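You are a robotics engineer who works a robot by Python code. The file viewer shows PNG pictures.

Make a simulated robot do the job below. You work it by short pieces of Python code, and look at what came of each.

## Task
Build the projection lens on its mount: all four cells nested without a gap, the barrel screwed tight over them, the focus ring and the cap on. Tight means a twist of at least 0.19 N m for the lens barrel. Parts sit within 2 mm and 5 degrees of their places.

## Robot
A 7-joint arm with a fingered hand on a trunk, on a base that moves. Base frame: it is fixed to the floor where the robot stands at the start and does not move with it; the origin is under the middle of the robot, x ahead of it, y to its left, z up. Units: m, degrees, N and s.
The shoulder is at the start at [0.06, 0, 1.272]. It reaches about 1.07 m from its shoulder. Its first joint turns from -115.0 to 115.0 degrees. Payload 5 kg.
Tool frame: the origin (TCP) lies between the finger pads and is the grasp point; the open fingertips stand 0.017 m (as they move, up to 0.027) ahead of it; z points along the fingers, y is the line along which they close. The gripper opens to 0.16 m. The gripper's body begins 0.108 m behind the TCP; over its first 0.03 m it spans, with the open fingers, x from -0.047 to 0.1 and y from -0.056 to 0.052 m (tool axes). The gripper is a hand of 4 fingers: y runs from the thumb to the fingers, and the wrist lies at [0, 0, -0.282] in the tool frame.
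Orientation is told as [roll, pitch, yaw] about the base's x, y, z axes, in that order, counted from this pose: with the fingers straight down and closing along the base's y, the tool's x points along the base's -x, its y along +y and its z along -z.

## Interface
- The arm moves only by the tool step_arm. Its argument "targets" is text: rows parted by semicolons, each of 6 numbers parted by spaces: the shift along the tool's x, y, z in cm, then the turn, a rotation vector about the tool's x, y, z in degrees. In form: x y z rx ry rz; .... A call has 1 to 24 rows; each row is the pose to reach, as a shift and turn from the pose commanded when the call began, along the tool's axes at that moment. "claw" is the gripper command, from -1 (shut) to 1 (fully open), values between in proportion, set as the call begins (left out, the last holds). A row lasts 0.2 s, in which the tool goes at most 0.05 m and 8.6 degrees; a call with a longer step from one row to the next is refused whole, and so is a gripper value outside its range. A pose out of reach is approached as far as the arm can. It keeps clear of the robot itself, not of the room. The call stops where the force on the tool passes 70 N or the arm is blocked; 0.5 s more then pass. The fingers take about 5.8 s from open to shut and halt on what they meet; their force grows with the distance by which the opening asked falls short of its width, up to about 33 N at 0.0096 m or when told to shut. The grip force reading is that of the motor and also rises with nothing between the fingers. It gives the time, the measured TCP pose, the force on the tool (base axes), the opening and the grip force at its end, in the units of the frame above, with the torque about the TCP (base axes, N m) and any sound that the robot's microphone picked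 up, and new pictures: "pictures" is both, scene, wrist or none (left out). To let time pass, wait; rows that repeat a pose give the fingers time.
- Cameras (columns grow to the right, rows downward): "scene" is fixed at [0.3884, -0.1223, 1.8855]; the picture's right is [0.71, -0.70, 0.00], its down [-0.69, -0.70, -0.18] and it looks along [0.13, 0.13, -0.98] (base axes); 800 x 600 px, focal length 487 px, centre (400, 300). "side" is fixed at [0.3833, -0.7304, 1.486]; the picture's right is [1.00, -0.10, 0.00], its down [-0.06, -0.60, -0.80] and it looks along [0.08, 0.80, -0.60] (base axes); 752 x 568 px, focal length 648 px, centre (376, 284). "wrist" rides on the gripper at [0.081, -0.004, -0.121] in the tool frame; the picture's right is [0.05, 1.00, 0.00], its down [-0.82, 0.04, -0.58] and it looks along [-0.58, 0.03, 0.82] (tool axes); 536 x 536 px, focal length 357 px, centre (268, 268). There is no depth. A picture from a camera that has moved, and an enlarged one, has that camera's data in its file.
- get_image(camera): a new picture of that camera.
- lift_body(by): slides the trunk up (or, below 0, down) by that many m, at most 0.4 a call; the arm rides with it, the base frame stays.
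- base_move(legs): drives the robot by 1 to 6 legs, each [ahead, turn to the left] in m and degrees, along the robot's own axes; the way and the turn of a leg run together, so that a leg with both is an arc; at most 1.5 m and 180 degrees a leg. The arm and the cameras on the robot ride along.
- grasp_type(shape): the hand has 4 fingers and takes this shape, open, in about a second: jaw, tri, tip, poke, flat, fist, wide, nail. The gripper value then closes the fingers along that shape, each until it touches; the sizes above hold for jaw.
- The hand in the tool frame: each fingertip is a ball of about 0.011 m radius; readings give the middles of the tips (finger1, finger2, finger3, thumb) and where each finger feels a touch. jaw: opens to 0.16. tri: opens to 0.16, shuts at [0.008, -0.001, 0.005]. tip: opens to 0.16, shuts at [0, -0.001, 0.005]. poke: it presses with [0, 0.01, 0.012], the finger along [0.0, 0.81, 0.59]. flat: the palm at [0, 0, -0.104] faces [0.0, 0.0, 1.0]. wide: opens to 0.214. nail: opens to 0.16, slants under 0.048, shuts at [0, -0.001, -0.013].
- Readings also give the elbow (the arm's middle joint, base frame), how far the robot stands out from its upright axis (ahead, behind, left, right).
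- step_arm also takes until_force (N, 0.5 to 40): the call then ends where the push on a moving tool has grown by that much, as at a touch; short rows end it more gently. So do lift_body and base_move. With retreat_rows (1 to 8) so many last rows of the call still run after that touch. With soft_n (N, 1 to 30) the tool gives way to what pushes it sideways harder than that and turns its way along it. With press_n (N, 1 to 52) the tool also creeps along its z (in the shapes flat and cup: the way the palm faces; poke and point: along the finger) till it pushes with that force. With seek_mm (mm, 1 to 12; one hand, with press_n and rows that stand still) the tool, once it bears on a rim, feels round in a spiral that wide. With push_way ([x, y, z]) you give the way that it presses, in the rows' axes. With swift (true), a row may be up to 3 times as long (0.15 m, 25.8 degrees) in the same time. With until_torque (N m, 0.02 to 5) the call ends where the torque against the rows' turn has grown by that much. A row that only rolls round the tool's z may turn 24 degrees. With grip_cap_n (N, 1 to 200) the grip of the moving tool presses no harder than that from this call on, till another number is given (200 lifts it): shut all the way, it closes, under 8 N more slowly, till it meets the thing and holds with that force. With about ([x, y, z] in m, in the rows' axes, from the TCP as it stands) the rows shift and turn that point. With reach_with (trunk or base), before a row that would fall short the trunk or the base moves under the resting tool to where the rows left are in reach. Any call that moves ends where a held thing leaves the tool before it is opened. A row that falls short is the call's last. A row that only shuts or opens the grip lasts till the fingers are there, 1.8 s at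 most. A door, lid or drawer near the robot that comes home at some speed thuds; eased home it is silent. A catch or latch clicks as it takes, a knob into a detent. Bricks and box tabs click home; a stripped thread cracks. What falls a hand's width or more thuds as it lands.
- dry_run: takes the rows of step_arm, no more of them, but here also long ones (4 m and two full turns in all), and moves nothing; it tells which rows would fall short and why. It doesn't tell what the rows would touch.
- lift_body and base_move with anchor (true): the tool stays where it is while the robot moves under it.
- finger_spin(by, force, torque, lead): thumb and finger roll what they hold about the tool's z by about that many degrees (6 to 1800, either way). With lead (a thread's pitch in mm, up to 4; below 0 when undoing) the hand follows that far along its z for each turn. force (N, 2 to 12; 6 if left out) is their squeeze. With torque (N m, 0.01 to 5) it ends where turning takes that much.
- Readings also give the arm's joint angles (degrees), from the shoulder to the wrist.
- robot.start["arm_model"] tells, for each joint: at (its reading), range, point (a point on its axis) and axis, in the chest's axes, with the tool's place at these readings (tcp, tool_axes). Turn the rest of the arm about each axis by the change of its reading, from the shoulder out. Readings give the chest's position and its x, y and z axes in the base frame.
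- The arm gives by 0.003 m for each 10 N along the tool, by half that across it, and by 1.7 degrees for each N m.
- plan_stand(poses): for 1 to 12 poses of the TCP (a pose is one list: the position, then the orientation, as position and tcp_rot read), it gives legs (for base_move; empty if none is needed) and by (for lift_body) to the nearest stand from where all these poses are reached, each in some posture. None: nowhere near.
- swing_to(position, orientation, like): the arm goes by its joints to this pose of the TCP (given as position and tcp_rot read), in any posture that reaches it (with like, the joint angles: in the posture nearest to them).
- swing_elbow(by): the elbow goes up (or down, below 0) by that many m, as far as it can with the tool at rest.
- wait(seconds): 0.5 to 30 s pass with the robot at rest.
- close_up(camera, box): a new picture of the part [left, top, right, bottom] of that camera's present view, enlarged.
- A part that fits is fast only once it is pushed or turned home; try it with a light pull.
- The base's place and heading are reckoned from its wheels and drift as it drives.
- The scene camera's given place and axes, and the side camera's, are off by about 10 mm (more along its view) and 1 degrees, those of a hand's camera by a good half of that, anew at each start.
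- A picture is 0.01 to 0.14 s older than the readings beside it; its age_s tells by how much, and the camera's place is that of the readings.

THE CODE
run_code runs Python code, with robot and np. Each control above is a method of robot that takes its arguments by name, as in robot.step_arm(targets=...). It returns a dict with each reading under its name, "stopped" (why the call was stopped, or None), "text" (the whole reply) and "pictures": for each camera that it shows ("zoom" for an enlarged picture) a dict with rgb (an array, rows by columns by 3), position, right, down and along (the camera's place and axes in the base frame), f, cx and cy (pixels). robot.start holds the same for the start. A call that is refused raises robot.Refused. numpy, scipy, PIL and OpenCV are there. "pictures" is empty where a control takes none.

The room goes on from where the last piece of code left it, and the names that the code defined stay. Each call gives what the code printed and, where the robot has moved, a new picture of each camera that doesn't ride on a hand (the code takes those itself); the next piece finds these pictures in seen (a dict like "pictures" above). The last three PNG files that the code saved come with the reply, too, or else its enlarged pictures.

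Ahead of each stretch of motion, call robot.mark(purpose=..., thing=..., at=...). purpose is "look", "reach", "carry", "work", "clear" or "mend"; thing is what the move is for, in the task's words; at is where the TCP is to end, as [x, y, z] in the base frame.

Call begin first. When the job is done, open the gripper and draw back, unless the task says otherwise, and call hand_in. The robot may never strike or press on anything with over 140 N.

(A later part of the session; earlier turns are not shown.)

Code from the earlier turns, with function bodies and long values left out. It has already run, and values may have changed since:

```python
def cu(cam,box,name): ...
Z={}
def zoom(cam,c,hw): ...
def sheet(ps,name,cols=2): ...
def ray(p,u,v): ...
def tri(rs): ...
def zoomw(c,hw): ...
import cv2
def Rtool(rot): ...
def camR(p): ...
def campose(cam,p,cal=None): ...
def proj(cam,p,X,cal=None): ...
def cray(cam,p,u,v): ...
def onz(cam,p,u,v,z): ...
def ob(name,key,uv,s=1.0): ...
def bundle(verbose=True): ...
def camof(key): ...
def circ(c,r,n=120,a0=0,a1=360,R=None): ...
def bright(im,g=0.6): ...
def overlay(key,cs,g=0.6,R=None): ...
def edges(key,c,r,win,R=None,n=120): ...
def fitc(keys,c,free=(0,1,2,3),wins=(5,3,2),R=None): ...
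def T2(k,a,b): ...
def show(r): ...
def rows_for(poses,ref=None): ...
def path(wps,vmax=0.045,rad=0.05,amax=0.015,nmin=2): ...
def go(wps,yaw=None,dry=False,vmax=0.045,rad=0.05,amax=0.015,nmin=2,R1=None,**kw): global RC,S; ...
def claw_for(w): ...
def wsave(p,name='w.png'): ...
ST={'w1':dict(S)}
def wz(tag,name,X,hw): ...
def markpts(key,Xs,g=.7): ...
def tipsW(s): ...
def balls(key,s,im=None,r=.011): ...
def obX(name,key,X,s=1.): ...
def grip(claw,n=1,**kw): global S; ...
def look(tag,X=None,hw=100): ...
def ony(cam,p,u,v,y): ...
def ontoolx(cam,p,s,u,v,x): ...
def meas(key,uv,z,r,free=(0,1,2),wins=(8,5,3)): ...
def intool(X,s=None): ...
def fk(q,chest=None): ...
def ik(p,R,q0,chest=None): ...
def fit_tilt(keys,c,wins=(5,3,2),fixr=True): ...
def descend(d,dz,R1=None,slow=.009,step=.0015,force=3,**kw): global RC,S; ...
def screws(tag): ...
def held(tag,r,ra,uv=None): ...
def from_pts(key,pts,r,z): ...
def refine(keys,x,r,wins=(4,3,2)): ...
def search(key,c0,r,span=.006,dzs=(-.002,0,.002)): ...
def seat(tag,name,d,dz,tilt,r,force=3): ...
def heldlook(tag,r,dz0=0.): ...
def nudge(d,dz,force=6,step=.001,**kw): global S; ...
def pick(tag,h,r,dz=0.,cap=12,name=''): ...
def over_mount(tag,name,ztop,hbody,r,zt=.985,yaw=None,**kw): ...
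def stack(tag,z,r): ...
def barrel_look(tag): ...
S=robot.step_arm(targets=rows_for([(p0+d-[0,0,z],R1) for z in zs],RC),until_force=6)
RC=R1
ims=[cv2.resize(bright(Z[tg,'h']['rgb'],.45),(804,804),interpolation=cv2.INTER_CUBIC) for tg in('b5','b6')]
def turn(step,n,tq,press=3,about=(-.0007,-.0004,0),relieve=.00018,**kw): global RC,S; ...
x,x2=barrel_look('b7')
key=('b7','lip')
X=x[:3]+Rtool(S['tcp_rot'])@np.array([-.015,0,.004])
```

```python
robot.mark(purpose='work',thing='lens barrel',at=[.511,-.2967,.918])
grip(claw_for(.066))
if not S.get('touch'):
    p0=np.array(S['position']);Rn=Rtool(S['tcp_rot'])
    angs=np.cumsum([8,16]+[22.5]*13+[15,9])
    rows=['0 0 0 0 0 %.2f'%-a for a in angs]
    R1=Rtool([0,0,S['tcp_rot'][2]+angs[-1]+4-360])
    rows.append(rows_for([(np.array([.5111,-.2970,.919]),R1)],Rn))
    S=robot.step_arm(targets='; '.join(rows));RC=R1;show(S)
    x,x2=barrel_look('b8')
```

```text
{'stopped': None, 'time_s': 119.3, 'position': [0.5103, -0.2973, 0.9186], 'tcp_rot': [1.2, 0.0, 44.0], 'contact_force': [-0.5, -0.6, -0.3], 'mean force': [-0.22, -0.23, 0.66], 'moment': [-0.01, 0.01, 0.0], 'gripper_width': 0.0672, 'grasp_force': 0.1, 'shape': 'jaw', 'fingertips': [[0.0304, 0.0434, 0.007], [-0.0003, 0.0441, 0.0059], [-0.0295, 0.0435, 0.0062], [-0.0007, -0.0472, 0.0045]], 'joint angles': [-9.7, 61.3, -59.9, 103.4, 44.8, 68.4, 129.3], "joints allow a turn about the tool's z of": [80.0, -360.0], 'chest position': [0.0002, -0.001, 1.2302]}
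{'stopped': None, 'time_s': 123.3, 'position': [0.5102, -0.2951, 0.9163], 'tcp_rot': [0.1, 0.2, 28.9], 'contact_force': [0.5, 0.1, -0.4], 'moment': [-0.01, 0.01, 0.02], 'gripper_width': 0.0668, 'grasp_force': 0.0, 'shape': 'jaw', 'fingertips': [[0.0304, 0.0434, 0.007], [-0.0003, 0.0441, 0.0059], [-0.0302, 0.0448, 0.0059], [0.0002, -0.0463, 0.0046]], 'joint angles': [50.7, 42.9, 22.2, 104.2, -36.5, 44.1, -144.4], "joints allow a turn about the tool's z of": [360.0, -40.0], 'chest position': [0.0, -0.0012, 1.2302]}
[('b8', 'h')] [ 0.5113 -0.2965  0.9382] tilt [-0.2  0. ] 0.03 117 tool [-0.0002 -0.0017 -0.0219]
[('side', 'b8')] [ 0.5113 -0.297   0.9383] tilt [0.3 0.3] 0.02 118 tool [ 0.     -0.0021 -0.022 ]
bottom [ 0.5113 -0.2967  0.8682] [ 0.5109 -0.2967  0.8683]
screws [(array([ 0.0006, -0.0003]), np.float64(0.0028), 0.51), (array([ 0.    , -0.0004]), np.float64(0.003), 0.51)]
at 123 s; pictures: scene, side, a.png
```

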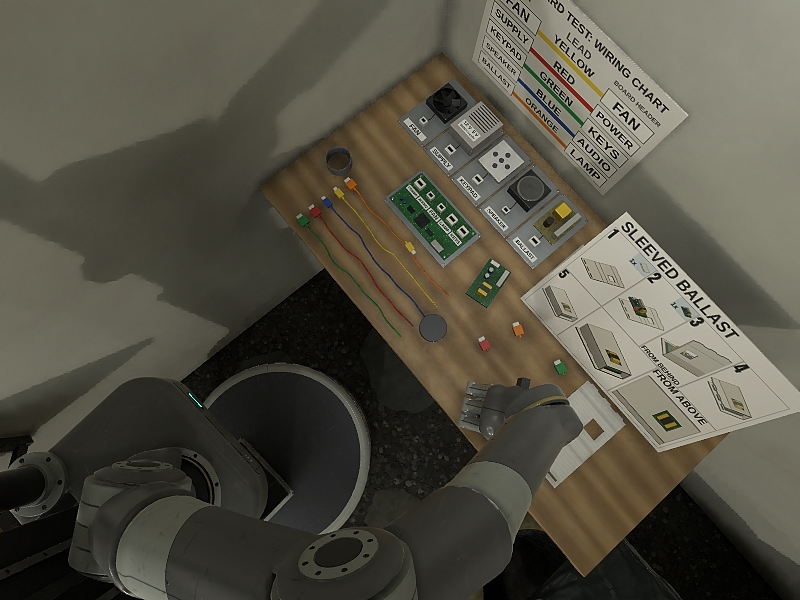

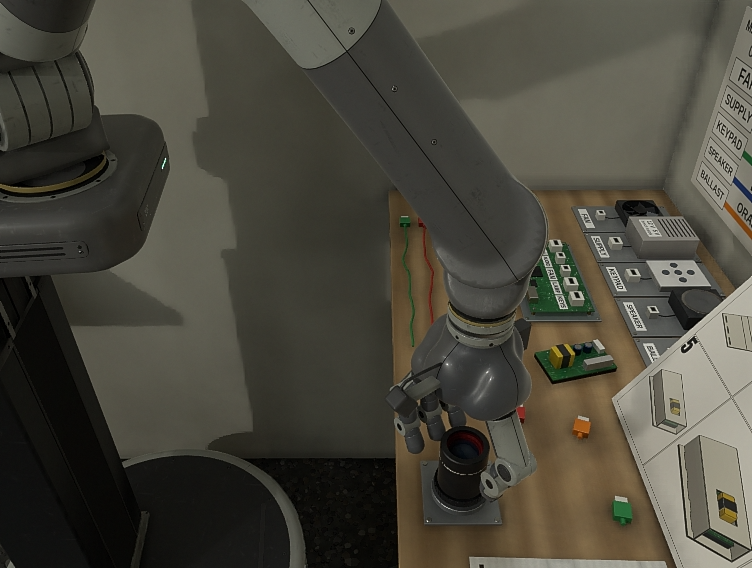

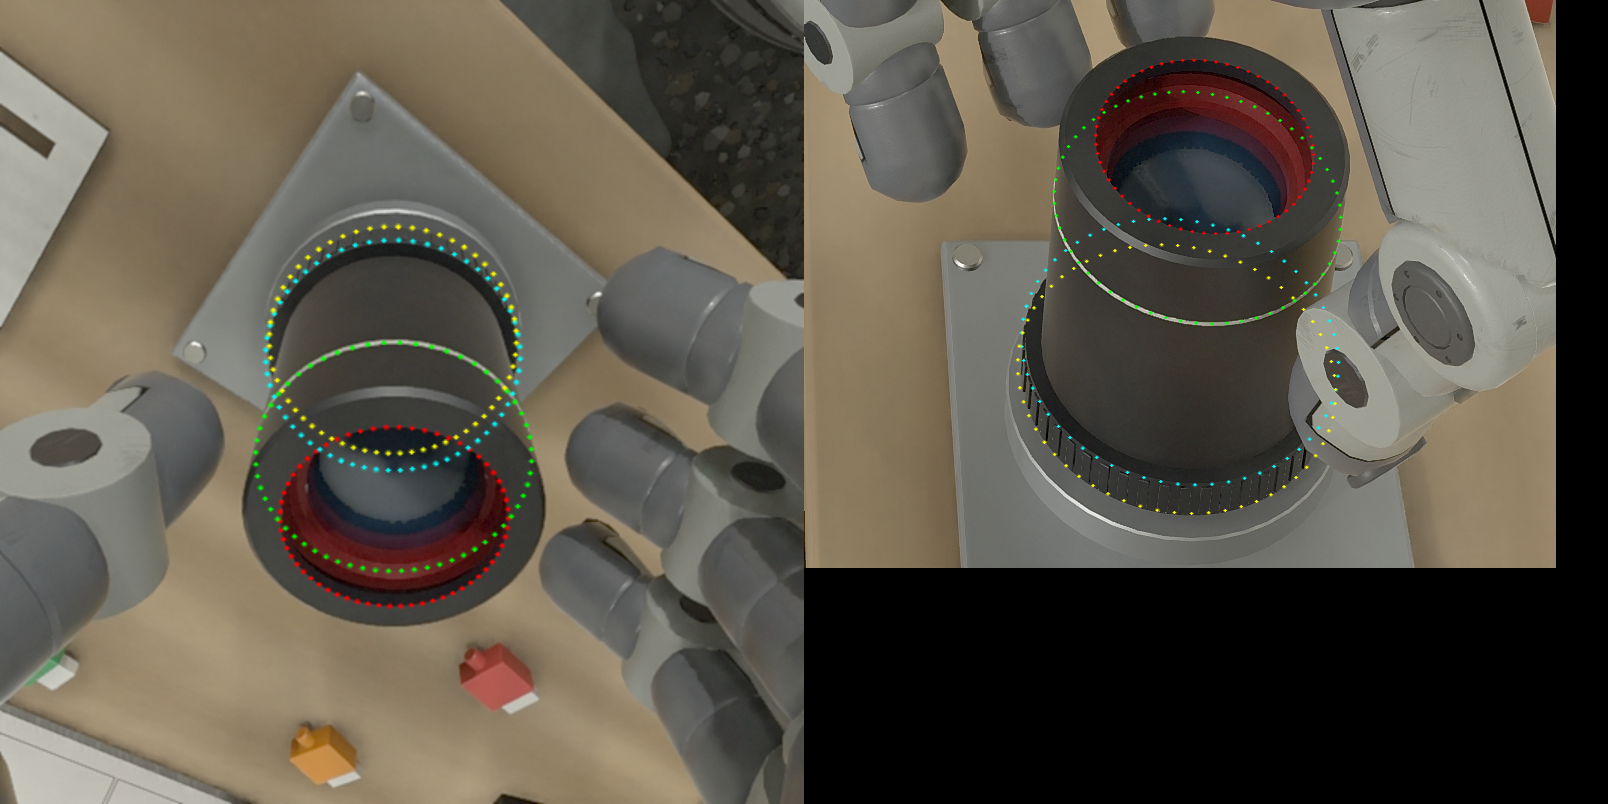

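```python
robot.mark(purpose='work',thing='lens barrel',at=[.511,-.2967,.916])
grip(-1,grip_cap_n=18)
AB=(-.0002,-.0012,0)
turn(7.0,24,.12,about=AB)
x,x2=barrel_look('b9')
print(fitc([('side','b9')],[.5112,-.2968,.9375,.0194],free=(0,2),wins=(5,3,2)))
```

```text
{'stopped': None, 'time_s': 126.3, 'position': [0.5101, -0.2952, 0.9163], 'tcp_rot': [0.2, 0.2, 28.7], 'contact_force': [0.1, -0.1, -0.1], 'mean force': [-0.03, 0.27, 0.04], 'moment': [0.05, 0.07, -0.01], 'gripper_width': 0.0356, 'grasp_force': 12.6, 'shape': 'jaw', 'fingertips': [[0.0295, 0.013, 0.0072], [0.0004, 0.0341, 0.0064], [-0.0302, 0.0163, 0.0056], [-0.0002, -0.0368, 0.0039]], 'touch': [[0.0234, 0.0091, 0.007], [-0.0004, 0.0249, 0.0057], [-0.0239, 0.0102, 0.0062], [-0.001, -0.0274, 0.0036]], 'joint angles': [50.7, 42.9, 22.2, 104.1, -36.4, 44.3, -144.2], "joints allow a turn about the tool's z of": [360.0, -40.0], 'chest position': [0.0004, -0.0012, 1.2302]}
{'stopped': None, 'time_s': 131.5, 'position': [0.5135, -0.2976, 0.9165], 'tcp_rot': [0.2, 0.5, -139.0], 'contact_force': [0.4, 1.4, 3.1], 'moment': [-0.01, 0.02, 0.06], 'gripper_width': 0.035, 'grasp_force': 17.7, 'shape': 'jaw', 'fingertips': [[0.0299, 0.0138, 0.0056], [-0.0001, 0.0339, 0.006], [-0.0302, 0.0163, 0.0056], [-0.0002, -0.0368, 0.0039]], 'touch': [[0.024, 0.0088, 0.0067], [-0.0001, 0.025, 0.0061], [-0.0224, 0.0112, 0.0065], [-0.0004, -0.028, 0.0035]], 'joint angles': [20.9, 42.0, -16.0, 104.2, 8.0, 41.9, -10.1], "joints allow a turn about the tool's z of": [250.0, -210.0], 'chest position': [0.0002, -0.0006, 1.2302]}
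[('b9', 'h')] [ 0.514  -0.2969  0.937 ] tilt [ 0.1 -0.2] 0.01 116 tool [ 0.001  -0.0001 -0.0205]
[('side', 'b9')] [ 0.5112 -0.2974  0.9381] tilt [0.2 0.3] 0.03 84 tool [-0.0014 -0.0016 -0.0216]
bottom [ 0.5142 -0.2967  0.867 ] [ 0.5109 -0.2971  0.8681]
screws [(array([ 0.002 , -0.0003]), np.float64(0.0079), 0.66), (array([-0.016 ,  0.0021]), np.float64(0.0163), 0.05)]
(array([ 0.5113, -0.2968,  0.9374,  0.0194]), 0.24, 85)
at 131 s; pictures: scene, side, a.png
```

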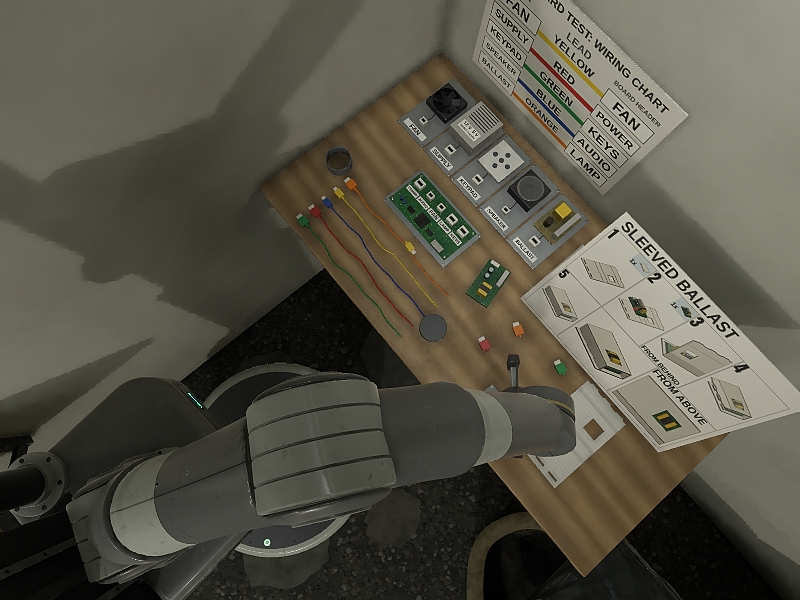

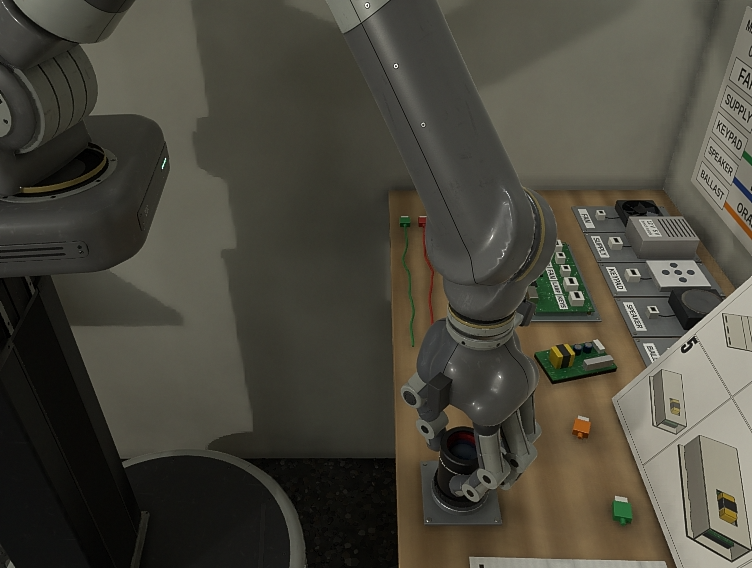

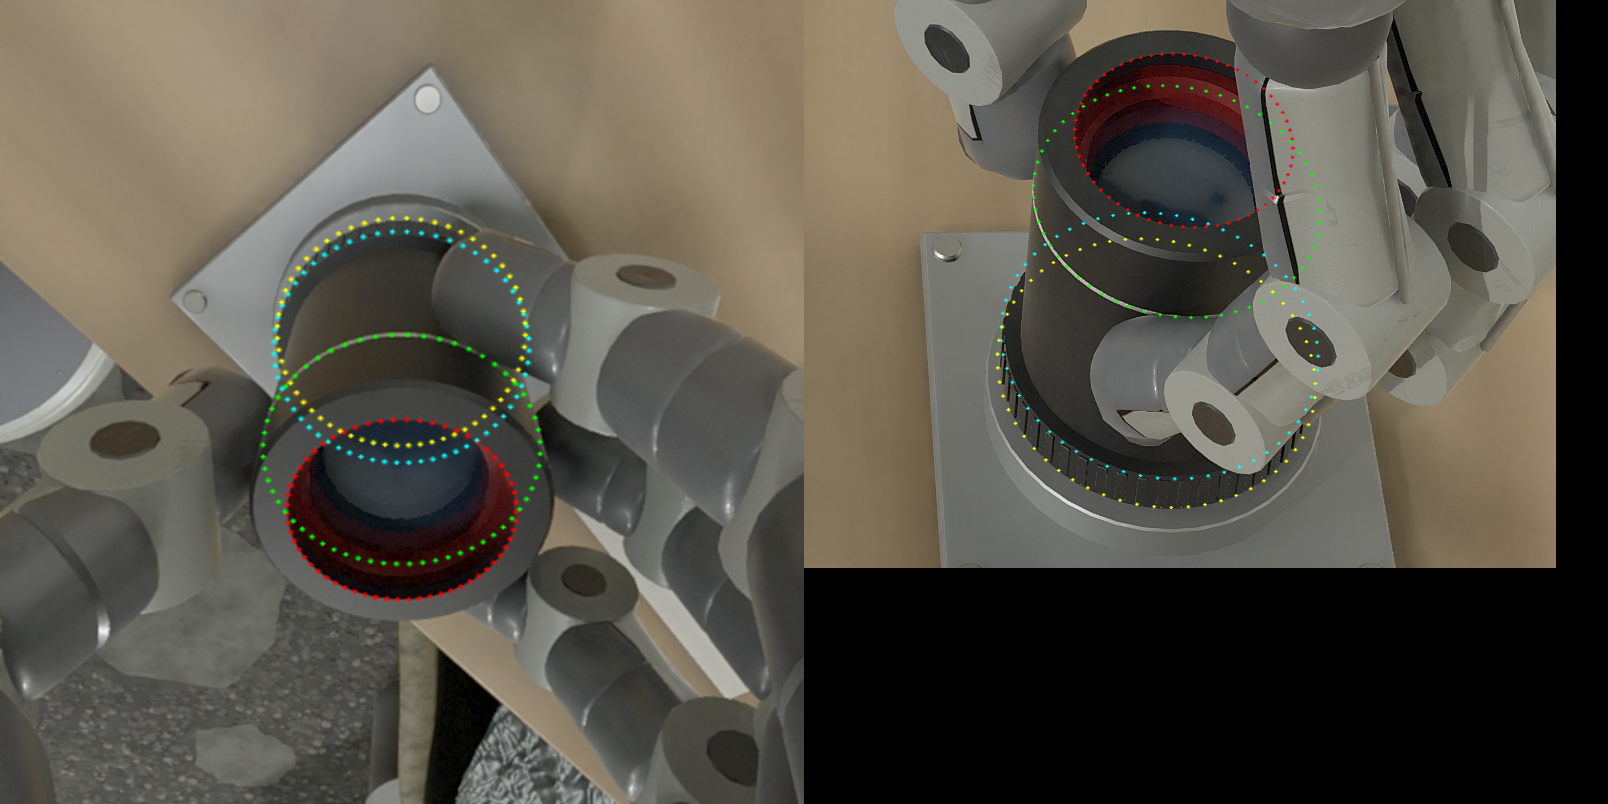

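```python
turn(5.0,24,.12,about=AB)
x,x2=barrel_look('b10')
print(fitc([('side','b10')],[.5112,-.2968,.937,.0194],free=(0,2),wins=(5,3,2)))
```

```text
{'stopped': None, 'time_s': 136.7, 'position': [0.511, -0.298, 0.9159], 'tcp_rot': [0.3, 0.4, 100.9], 'contact_force': [1.1, 1.5, 3.0], 'moment': [-0.01, -0.02, 0.03], 'gripper_width': 0.0346, 'grasp_force': 18.1, 'shape': 'jaw', 'fingertips': [[0.0292, 0.013, 0.007], [-0.0001, 0.0339, 0.006], [-0.0297, 0.0146, 0.0064], [-0.0002, -0.0368, 0.0039]], 'touch': [[0.0223, 0.0094, 0.0061], [0.0, 0.0251, 0.0061], [-0.0236, 0.011, 0.0061], [-0.001, -0.0261, 0.0041]], 'joint angles': [-2.0, 52.1, -46.3, 104.3, 36.0, 54.6, 84.1], "joints allow a turn about the tool's z of": [130.0, -330.0], 'chest position': [0.0001, -0.0009, 1.2302]}
[('b10', 'h')] [ 0.5131 -0.2978  0.9355] tilt [-0.2  0. ] 0.18 114 tool [ 0.0003 -0.002  -0.0196]
[('side', 'b10')] [ 0.5113 -0.297   0.9371] tilt [0.2 0.2] 0.04 89 tool [-0.0008 -0.0004 -0.0212]
bottom [ 0.513  -0.298   0.8655] [ 0.511  -0.2967  0.8671]
screws [(array([ 0.001 , -0.0007]), np.float64(0.003), 0.88), (array([-0.    ,  0.0006]), np.float64(0.0032), 0.71)]
(array([ 0.5114, -0.2968,  0.9368,  0.0194]), 0.23, 88)
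at 137 s; pictures: scene, side, a.png
```

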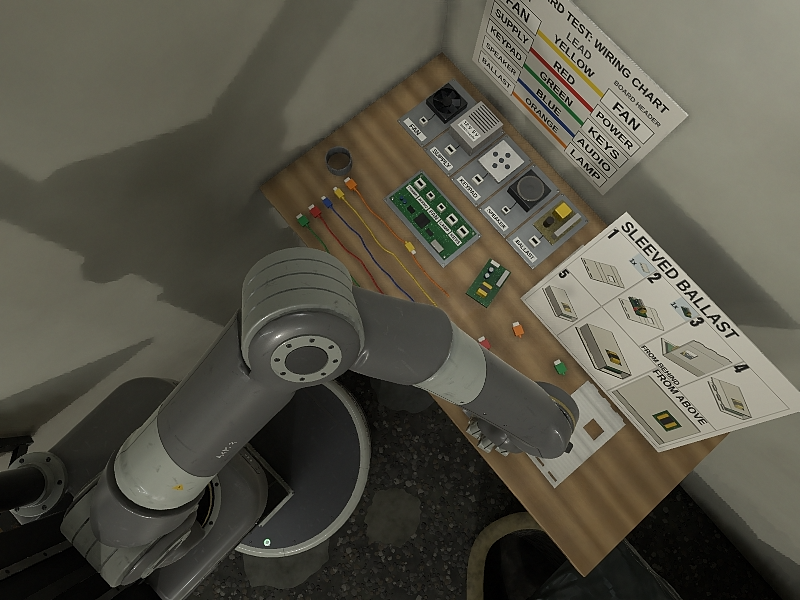

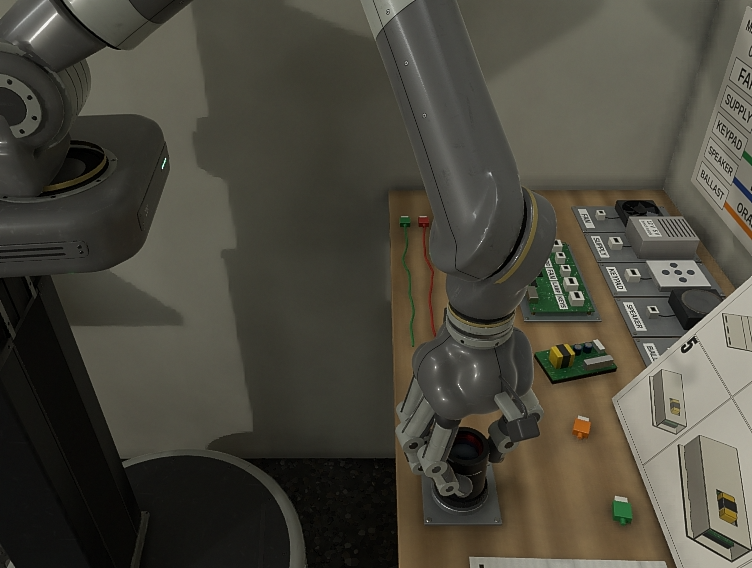

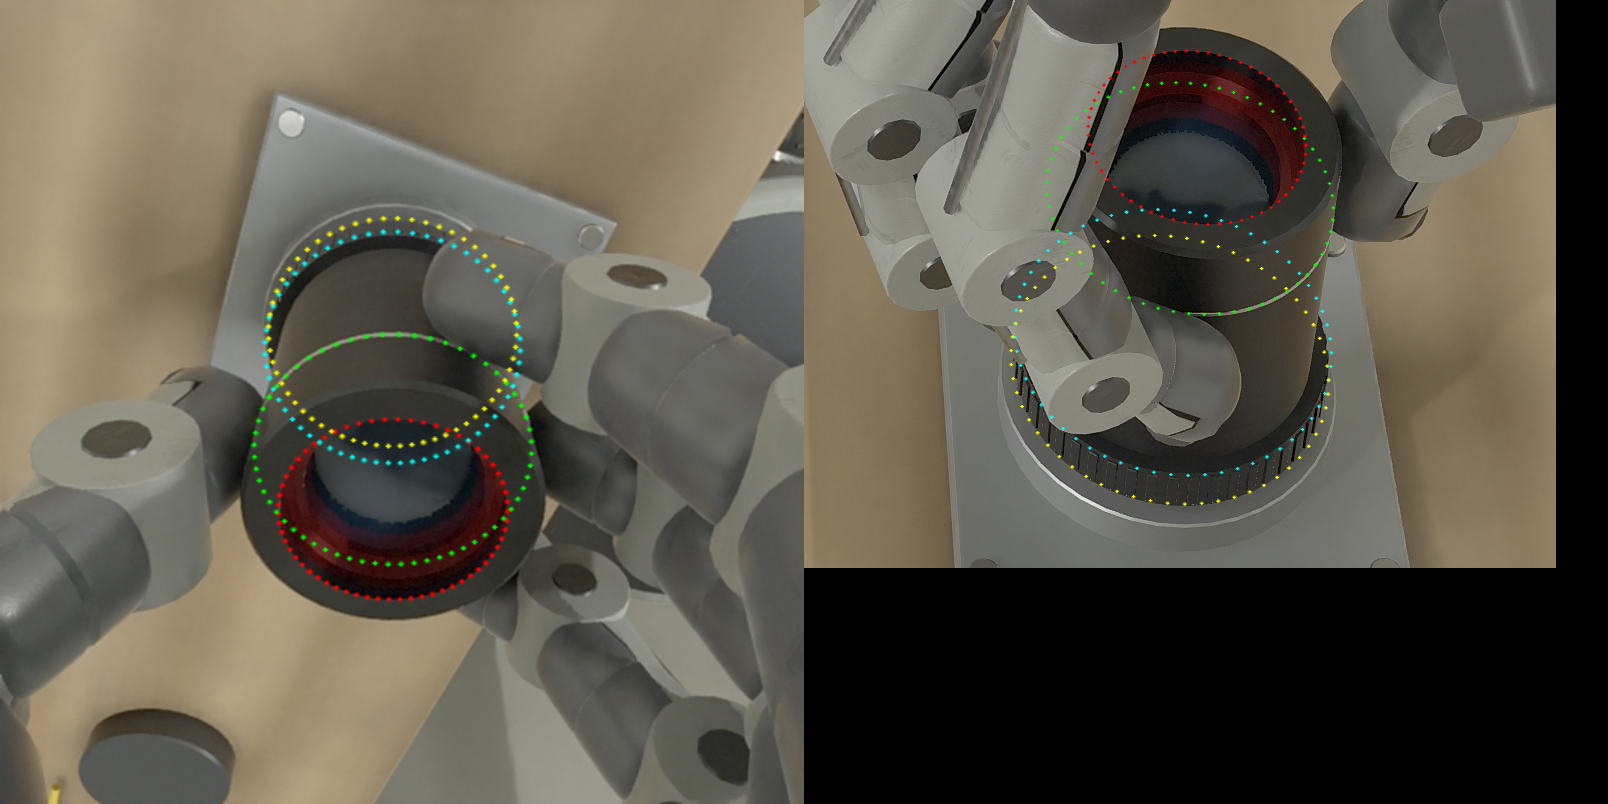

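```python
turn(4.3,24,.13,about=AB)
x,x2=barrel_look('b11')
print(fitc([('side','b11')],[.5112,-.2968,.9365,.0194],free=(0,2),wins=(5,3,2)))
```

```text
{'stopped': None, 'time_s': 141.9, 'position': [0.5107, -0.2958, 0.9141], 'tcp_rot': [0.1, 0.7, -2.4], 'contact_force': [-0.3, -1.7, 3.4], 'moment': [0.06, -0.01, 0.04], 'gripper_width': 0.0349, 'grasp_force': 18.0, 'shape': 'jaw', 'fingertips': [[0.0292, 0.013, 0.007], [-0.0001, 0.0339, 0.006], [-0.0294, 0.016, 0.0059], [0.0004, -0.0356, 0.004]], 'touch': [[0.0231, 0.0085, 0.0073], [-0.0001, 0.0252, 0.0055], [-0.0239, 0.0105, 0.0052], [-0.0011, -0.0271, 0.0039]], 'joint angles': [-13.8, 68.4, -67.1, 103.7, 50.3, 75.7, 170.1], "joints allow a turn about the tool's z of": [30.0, -360.0], 'chest position': [0.0, -0.001, 1.2302]}
[('b11', 'h')] [ 0.5109 -0.2972  0.9359] tilt [-0.   0.1] 0.02 114 tool [-0.     -0.0014 -0.0218]
[('side', 'b11')] [ 0.5093 -0.3045  0.9461] tilt [-0.6  0.4] 0.2 67 tool [ 0.0014 -0.0087 -0.032 ]
bottom [ 0.5108 -0.2972  0.8659] [ 0.5089 -0.3053  0.8761]
screws [(array([-0.0006, -0.0004]), np.float64(0.003), 0.18), (array([ 0.    , -0.0007]), np.float64(0.0028), 0.69)]
(array([ 0.5113, -0.2968,  0.9365,  0.0194]), 0.21, 65)
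at 142 s; pictures: scene, side, a.png
```

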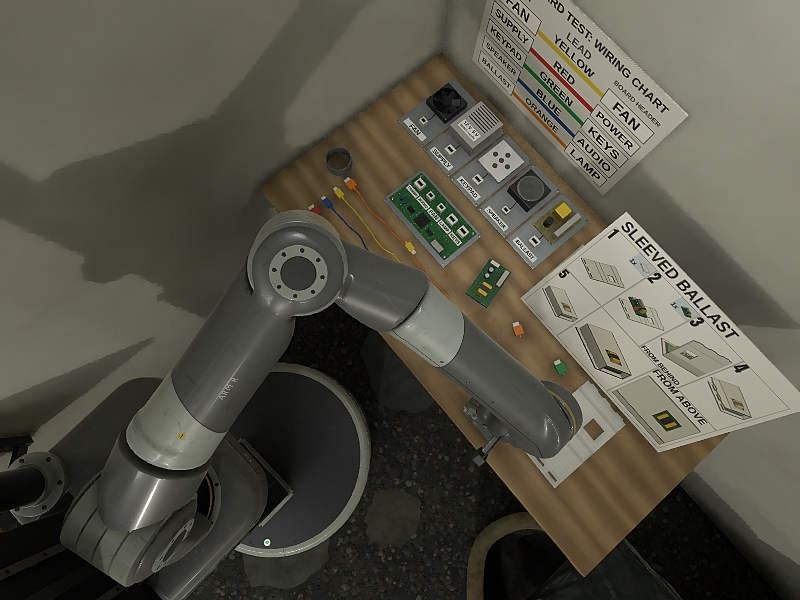

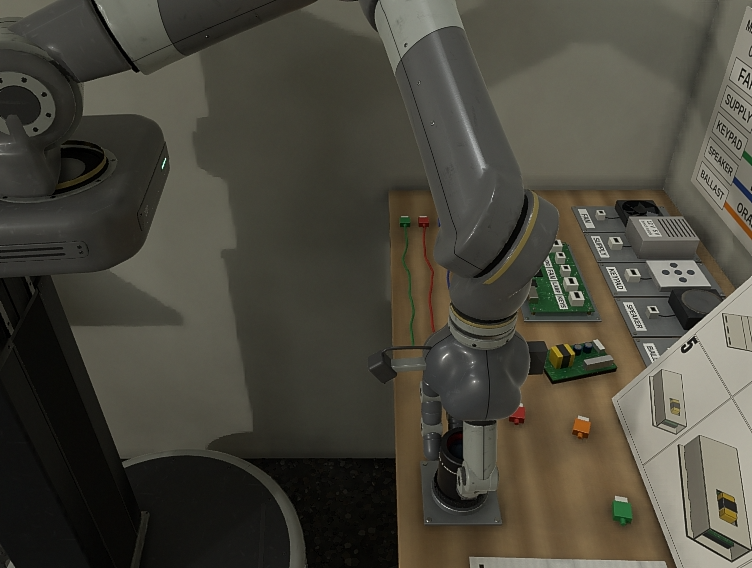

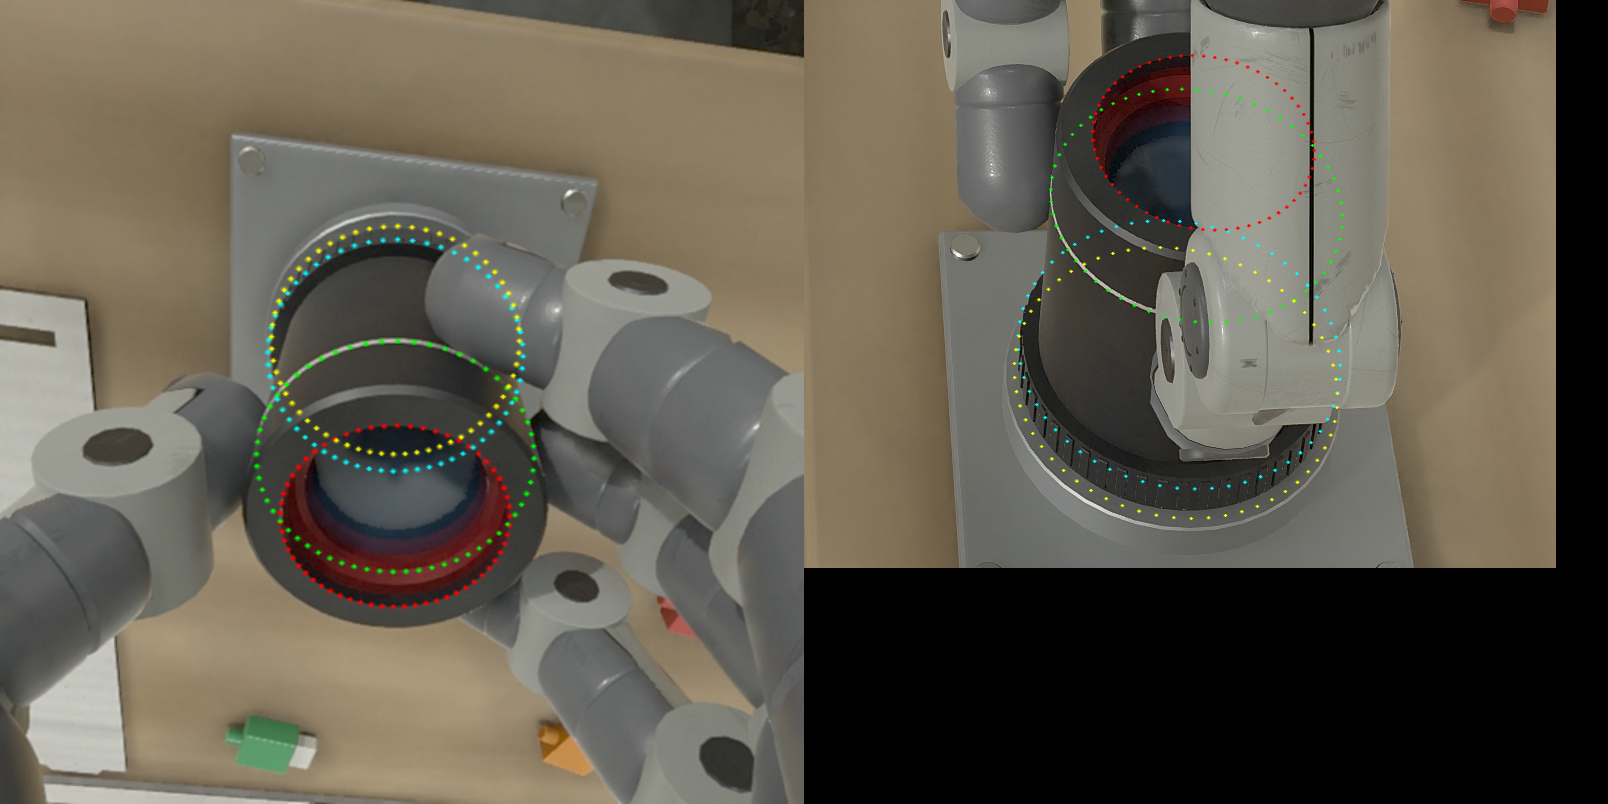

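```python
robot.mark(purpose='work',thing='lens barrel',at=[.511,-.2967,.915])
grip(claw_for(.066))
if not S.get('touch'):
    p0=np.array(S['position']);Rn=Rtool(S['tcp_rot'])
    angs=np.cumsum([8,16]+[22.5]*15+[15,9])
    rows=['0 0 0 0 0 %.2f'%-a for a in angs]
    R1=Rtool([0,0,S['tcp_rot'][2]+angs[-1]+4-360])
    rows.append(rows_for([(p0+[-.0005,-.0003,.002],R1)],Rn))
    S=robot.step_arm(targets='; '.join(rows));RC=R1;show(S)
    x,x2=barrel_look('b12')
    key=('b12','lip');X=x[:3]+Rtool(S['tcp_rot'])@np.array([-.015,0,.004]);wz('b12','lip',X,48)
    sheet([cv2.resize(bright(Z[k]['rgb'],.45),(804,804),interpolation=cv2.INTER_CUBIC) for k in(('b7','lip'),key)],'b.png')
```

```text
{'stopped': None, 'time_s': 144.1, 'position': [0.5115, -0.2949, 0.9117], 'tcp_rot': [0.0, 0.7, -2.3], 'contact_force': [-0.4, 0.7, 0.3], 'mean force': [-0.04, -0.16, 0.99], 'moment': [-0.04, -0.01, 0.0], 'gripper_width': 0.0669, 'grasp_force': 0.1, 'shape': 'jaw', 'fingertips': [[0.0294, 0.0447, 0.0059], [-0.0007, 0.0438, 0.006], [-0.0298, 0.043, 0.0061], [0.0002, -0.046, 0.004]], 'joint angles': [-13.9, 68.5, -67.0, 103.7, 50.6, 75.5, 170.1], "joints allow a turn about the tool's z of": [30.0, -360.0], 'chest position': [0.0002, -0.0011, 1.2302]}
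{'stopped': None, 'time_s': 148.6, 'position': [0.5127, -0.2954, 0.9156], 'tcp_rot': [-0.1, -0.2, 27.1], 'contact_force': [0.7, 0.6, -0.6], 'moment': [0.0, -0.01, 0.0], 'gripper_width': 0.0669, 'grasp_force': 0.1, 'shape': 'jaw', 'fingertips': [[0.0294, 0.0447, 0.0059], [-0.0007, 0.0438, 0.006], [-0.0298, 0.043, 0.0061], [0.0002, -0.046, 0.004]], 'joint angles': [51.5, 43.2, 23.0, 104.5, -37.2, 43.4, -141.5], "joints allow a turn about the tool's z of": [360.0, -40.0], 'chest position': [0.0004, -0.0009, 1.2302]}
[('b12', 'h')] [ 0.5129 -0.2974  0.9361] tilt [ 0. -0.] 0.04 116 tool [ 0.0007 -0.0019 -0.0205]
[('side', 'b12')] [ 0.5113 -0.2971  0.9367] tilt [0.2 0.4] 0.02 115 tool [ 0.0019 -0.0009 -0.0211]
bottom [ 0.5129 -0.2973  0.8661] [ 0.5108 -0.2968  0.8667]
screws [(array([ 0.0002, -0.0007]), np.float64(0.0041), 0.92), (array([ 0.002 , -0.0018]), np.float64(0.0024), 0.82)]
at 149 s; pictures: scene, side, a.png, b.png
```

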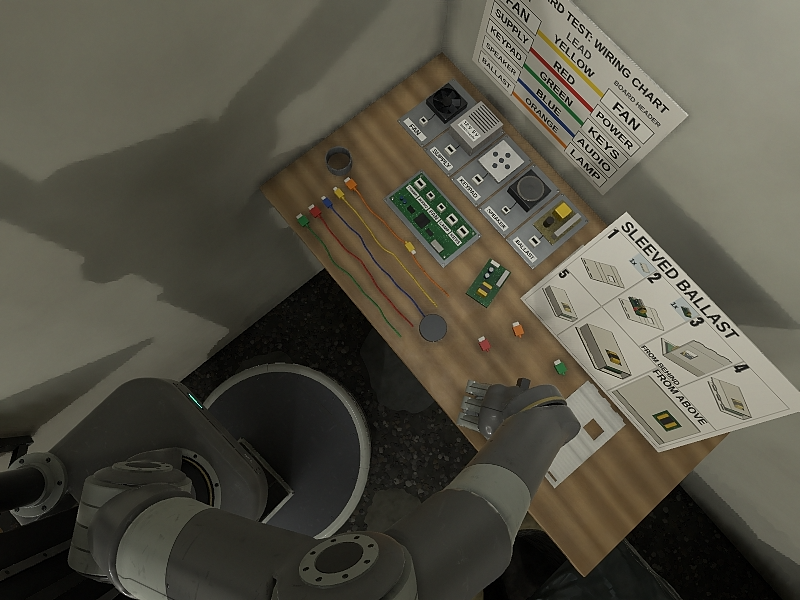

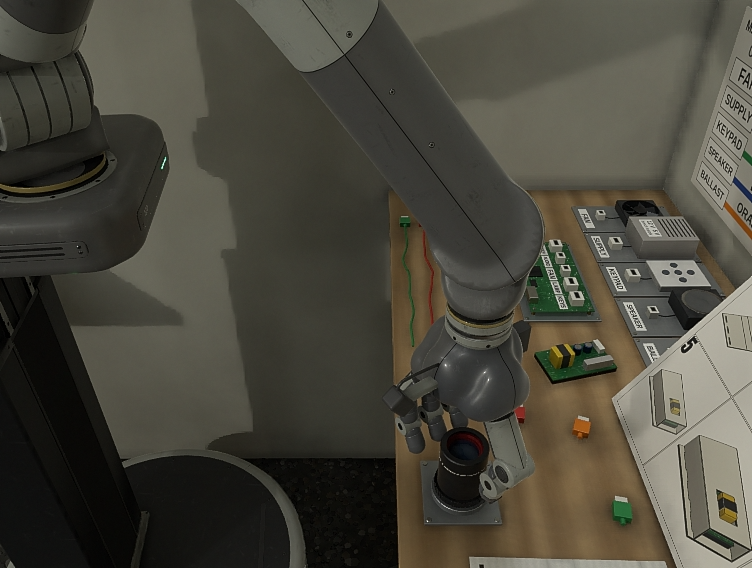

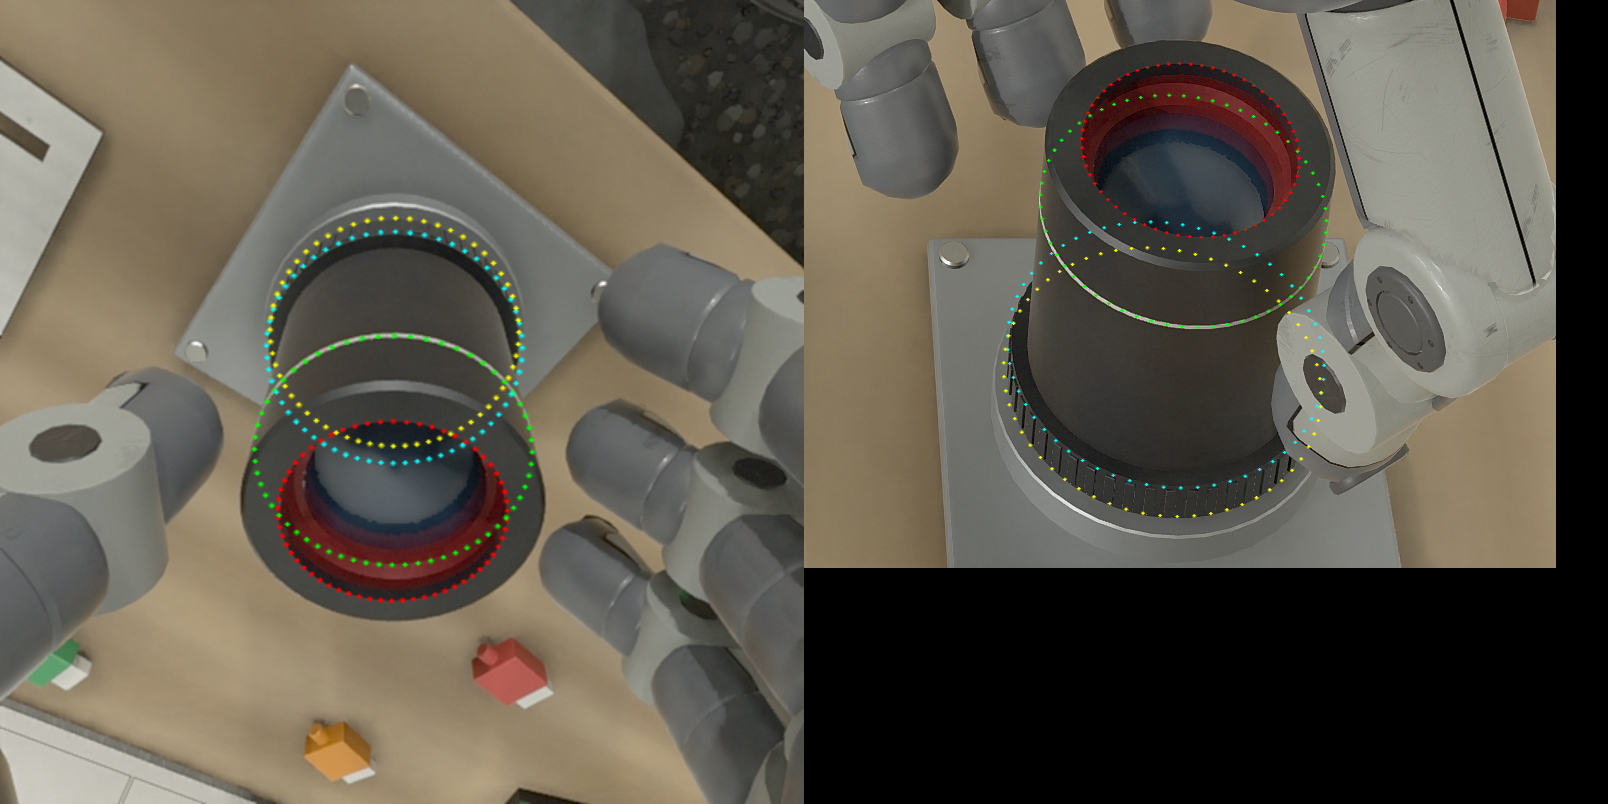

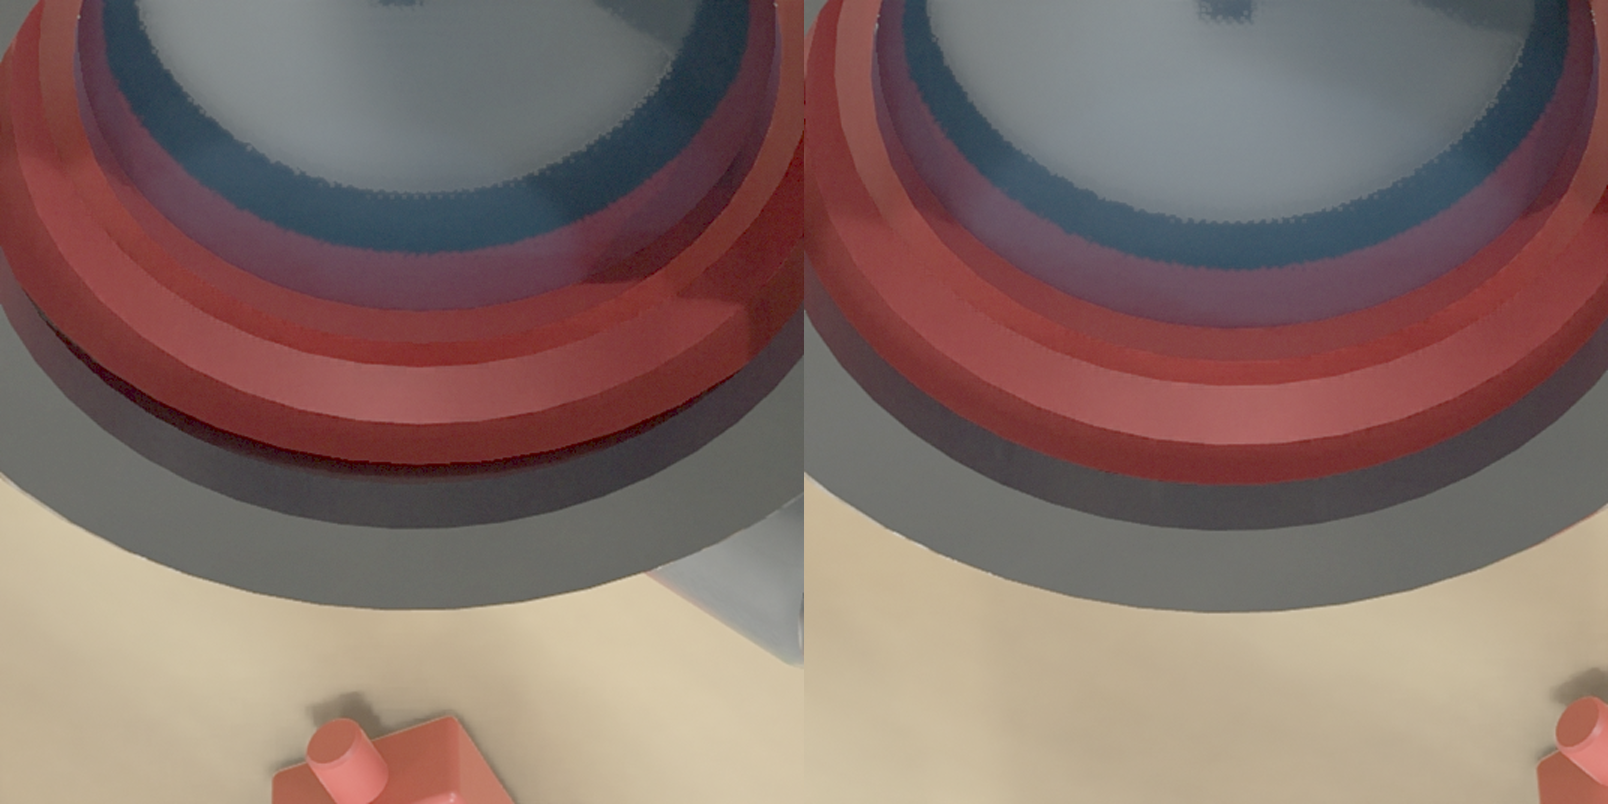

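```python
robot.mark(purpose='work',thing='lens barrel',at=[.511,-.2967,.9145])
grip(-1,grip_cap_n=18)
AB=(.0004,-.0013,0)
turn(5.0,24,.16,about=AB)
x,x2=barrel_look('b13')
print(fitc([('side','b13')],[.5112,-.2968,.936,.0194],free=(0,2),wins=(5,3,2)))
```

```text
{'stopped': None, 'time_s': 151.6, 'position': [0.5131, -0.2952, 0.9152], 'tcp_rot': [0.0, -0.2, 27.4], 'contact_force': [2.8, 1.9, -0.6], 'mean force': [0.27, 0.32, 0.1], 'moment': [0.04, 0.01, -0.01], 'gripper_width': 0.0356, 'grasp_force': 18.4, 'shape': 'jaw', 'fingertips': [[0.03, 0.0167, 0.0058], [0.0005, 0.0328, 0.0056], [-0.0305, 0.0118, 0.0058], [-0.0005, -0.0362, 0.0044]], 'touch': [[0.024, 0.0106, 0.006], [-0.0013, 0.0244, 0.0061], [-0.0227, 0.0071, 0.0061], [0.0013, -0.0271, 0.0046]], 'joint angles': [51.5, 43.3, 23.1, 104.4, -37.3, 43.5, -141.7], "joints allow a turn about the tool's z of": [360.0, -40.0], 'chest position': [0.0005, -0.0011, 1.2302]}
{'stopped': None, 'time_s': 156.8, 'position': [0.5131, -0.2983, 0.9126], 'tcp_rot': [-0.1, -0.4, -92.8], 'contact_force': [-0.8, -1.5, 3.3], 'moment': [-0.02, -0.02, 0.0], 'gripper_width': 0.0348, 'grasp_force': 18.5, 'shape': 'jaw', 'fingertips': [[0.0305, 0.0172, 0.0049], [0.0005, 0.0328, 0.0056], [-0.0295, 0.0107, 0.0059], [-0.0005, -0.0362, 0.0044]], 'touch': [[0.0236, 0.0108, 0.0058], [-0.0006, 0.0253, 0.0056], [-0.0229, 0.0067, 0.0063], [0.0012, -0.0266, 0.0048]], 'joint angles': [29.8, 41.2, -4.2, 103.9, -6.2, 40.5, -44.1], "joints allow a turn about the tool's z of": [300.0, -160.0], 'chest position': [-0.0001, -0.0012, 1.2302]}
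[('b13', 'h')] [ 0.5134 -0.2964  0.9354] tilt [ 0.3 -0. ] 0.03 116 tool [ 0.0017  0.0001 -0.0228]
[('side', 'b13')] [ 0.5111 -0.2977  0.937 ] tilt [0.2 0.4] 0.03 118 tool [ 0.0004 -0.0021 -0.0244]
bottom [ 0.5134 -0.296   0.8654] [ 0.5106 -0.2975  0.867 ]
screws [(array([ 0.0009, -0.0006]), np.float64(0.0027), 0.68), (array([0.0018, 0.0004]), np.float64(0.0034), 1.06)]
(array([ 0.5113, -0.2968,  0.9359,  0.0194]), 0.24, 118)
at 157 s; pictures: scene, side, a.png
```

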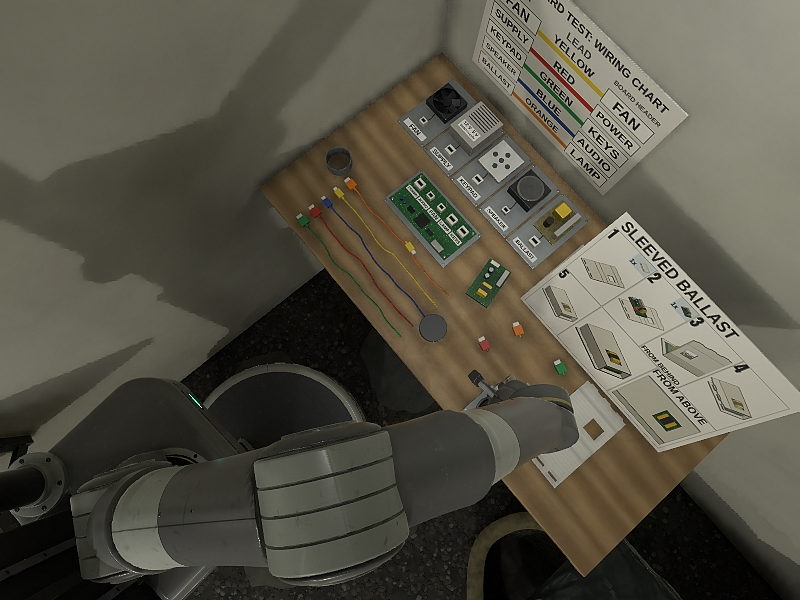

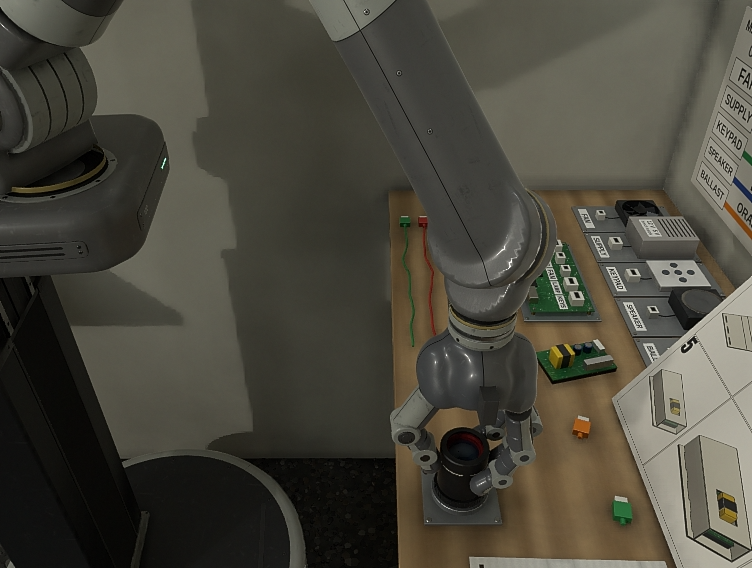

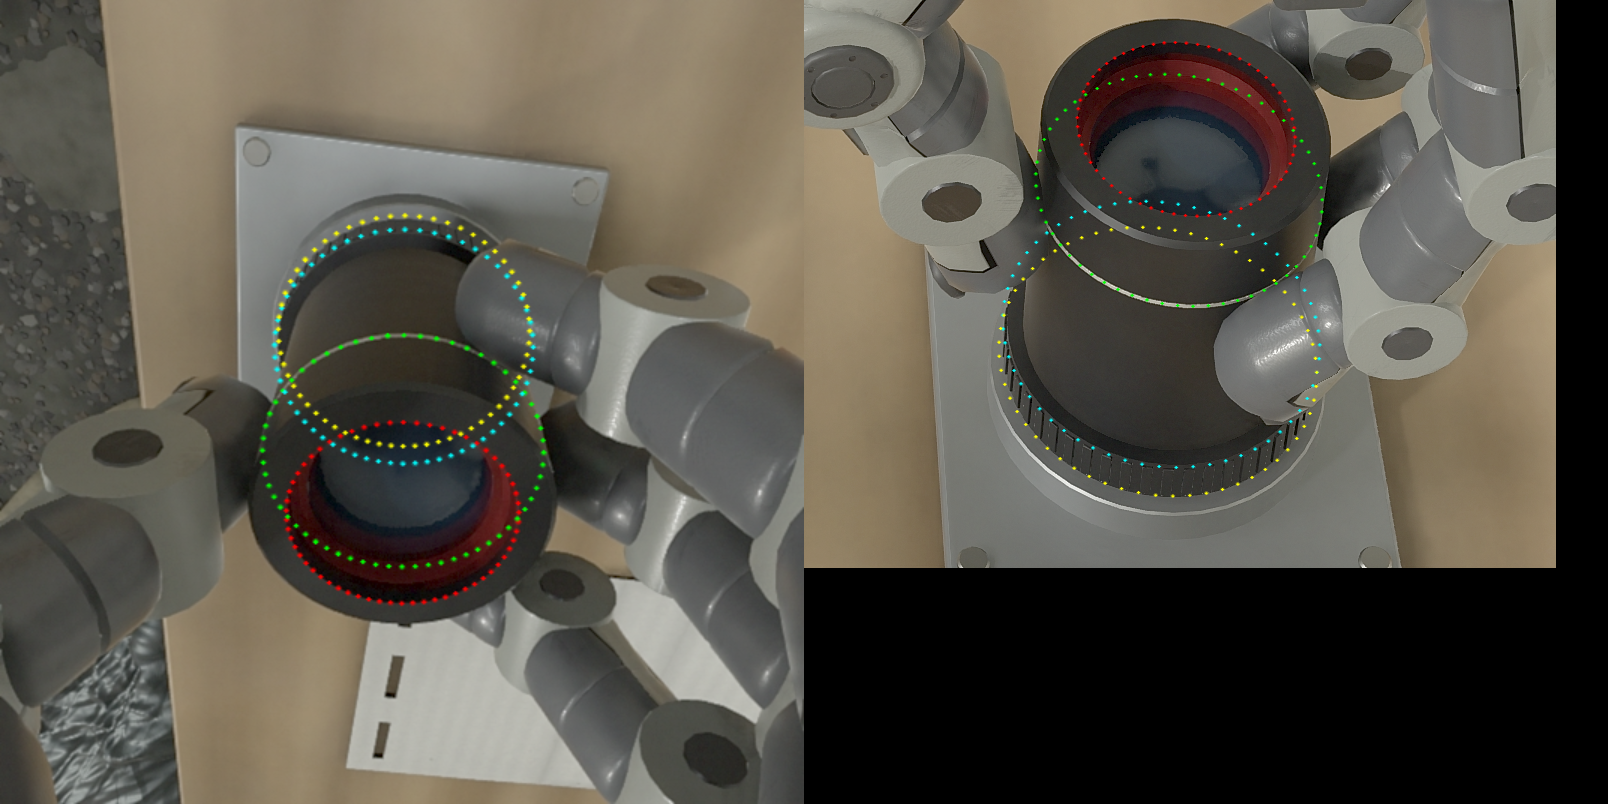

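```python
turn(4.5,24,.16,about=AB,press=2)
x,x2=barrel_look('b14')
print(fitc([('side','b14')],[.5112,-.2968,.9355,.0194],free=(0,2),wins=(5,3,2)))
```

```text
{'stopped': None, 'time_s': 162.0, 'position': [0.5107, -0.298, 0.9139], 'tcp_rot': [-0.1, -0.1, 159.2], 'contact_force': [-3.7, 2.2, 2.9], 'moment': [0.0, 0.02, 0.06], 'gripper_width': 0.0343, 'grasp_force': 17.6, 'shape': 'jaw', 'fingertips': [[0.0294, 0.0175, 0.0064], [0.0005, 0.0328, 0.0056], [-0.0293, 0.0109, 0.0073], [-0.0005, -0.0362, 0.0044]], 'touch': [[0.0236, 0.0126, 0.0067], [-0.0008, 0.0247, 0.0059], [-0.0233, 0.0081, 0.0071], [0.0013, -0.0277, 0.0042]], 'joint angles': [9.5, 45.8, -30.7, 104.0, 22.3, 46.8, 38.7], "joints allow a turn about the tool's z of": [190.0, -270.0], 'chest position': [-0.0003, -0.0009, 1.2302]}
[('b14', 'h')] [ 0.5125 -0.2976  0.9345] tilt [-0.1 -0.2] 0.05 115 tool [ 0.0015 -0.0011 -0.0206]
[('side', 'b14')] [ 0.5155 -0.2851  0.9202] tilt [ 0.8 -0.8] 0.28 54 tool [-0.0001 -0.0138 -0.0063]
bottom [ 0.5127 -0.2977  0.8645] [ 0.5165 -0.2842  0.8502]
screws [(array([0.0005, 0.0009]), np.float64(0.0037), 1.55), (array([-0.    , -0.0006]), np.float64(0.002), 0.7)]
(array([ 0.5114, -0.2968,  0.9353,  0.0194]), 0.24, 50)
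at 162 s; pictures: scene, side, a.png
```

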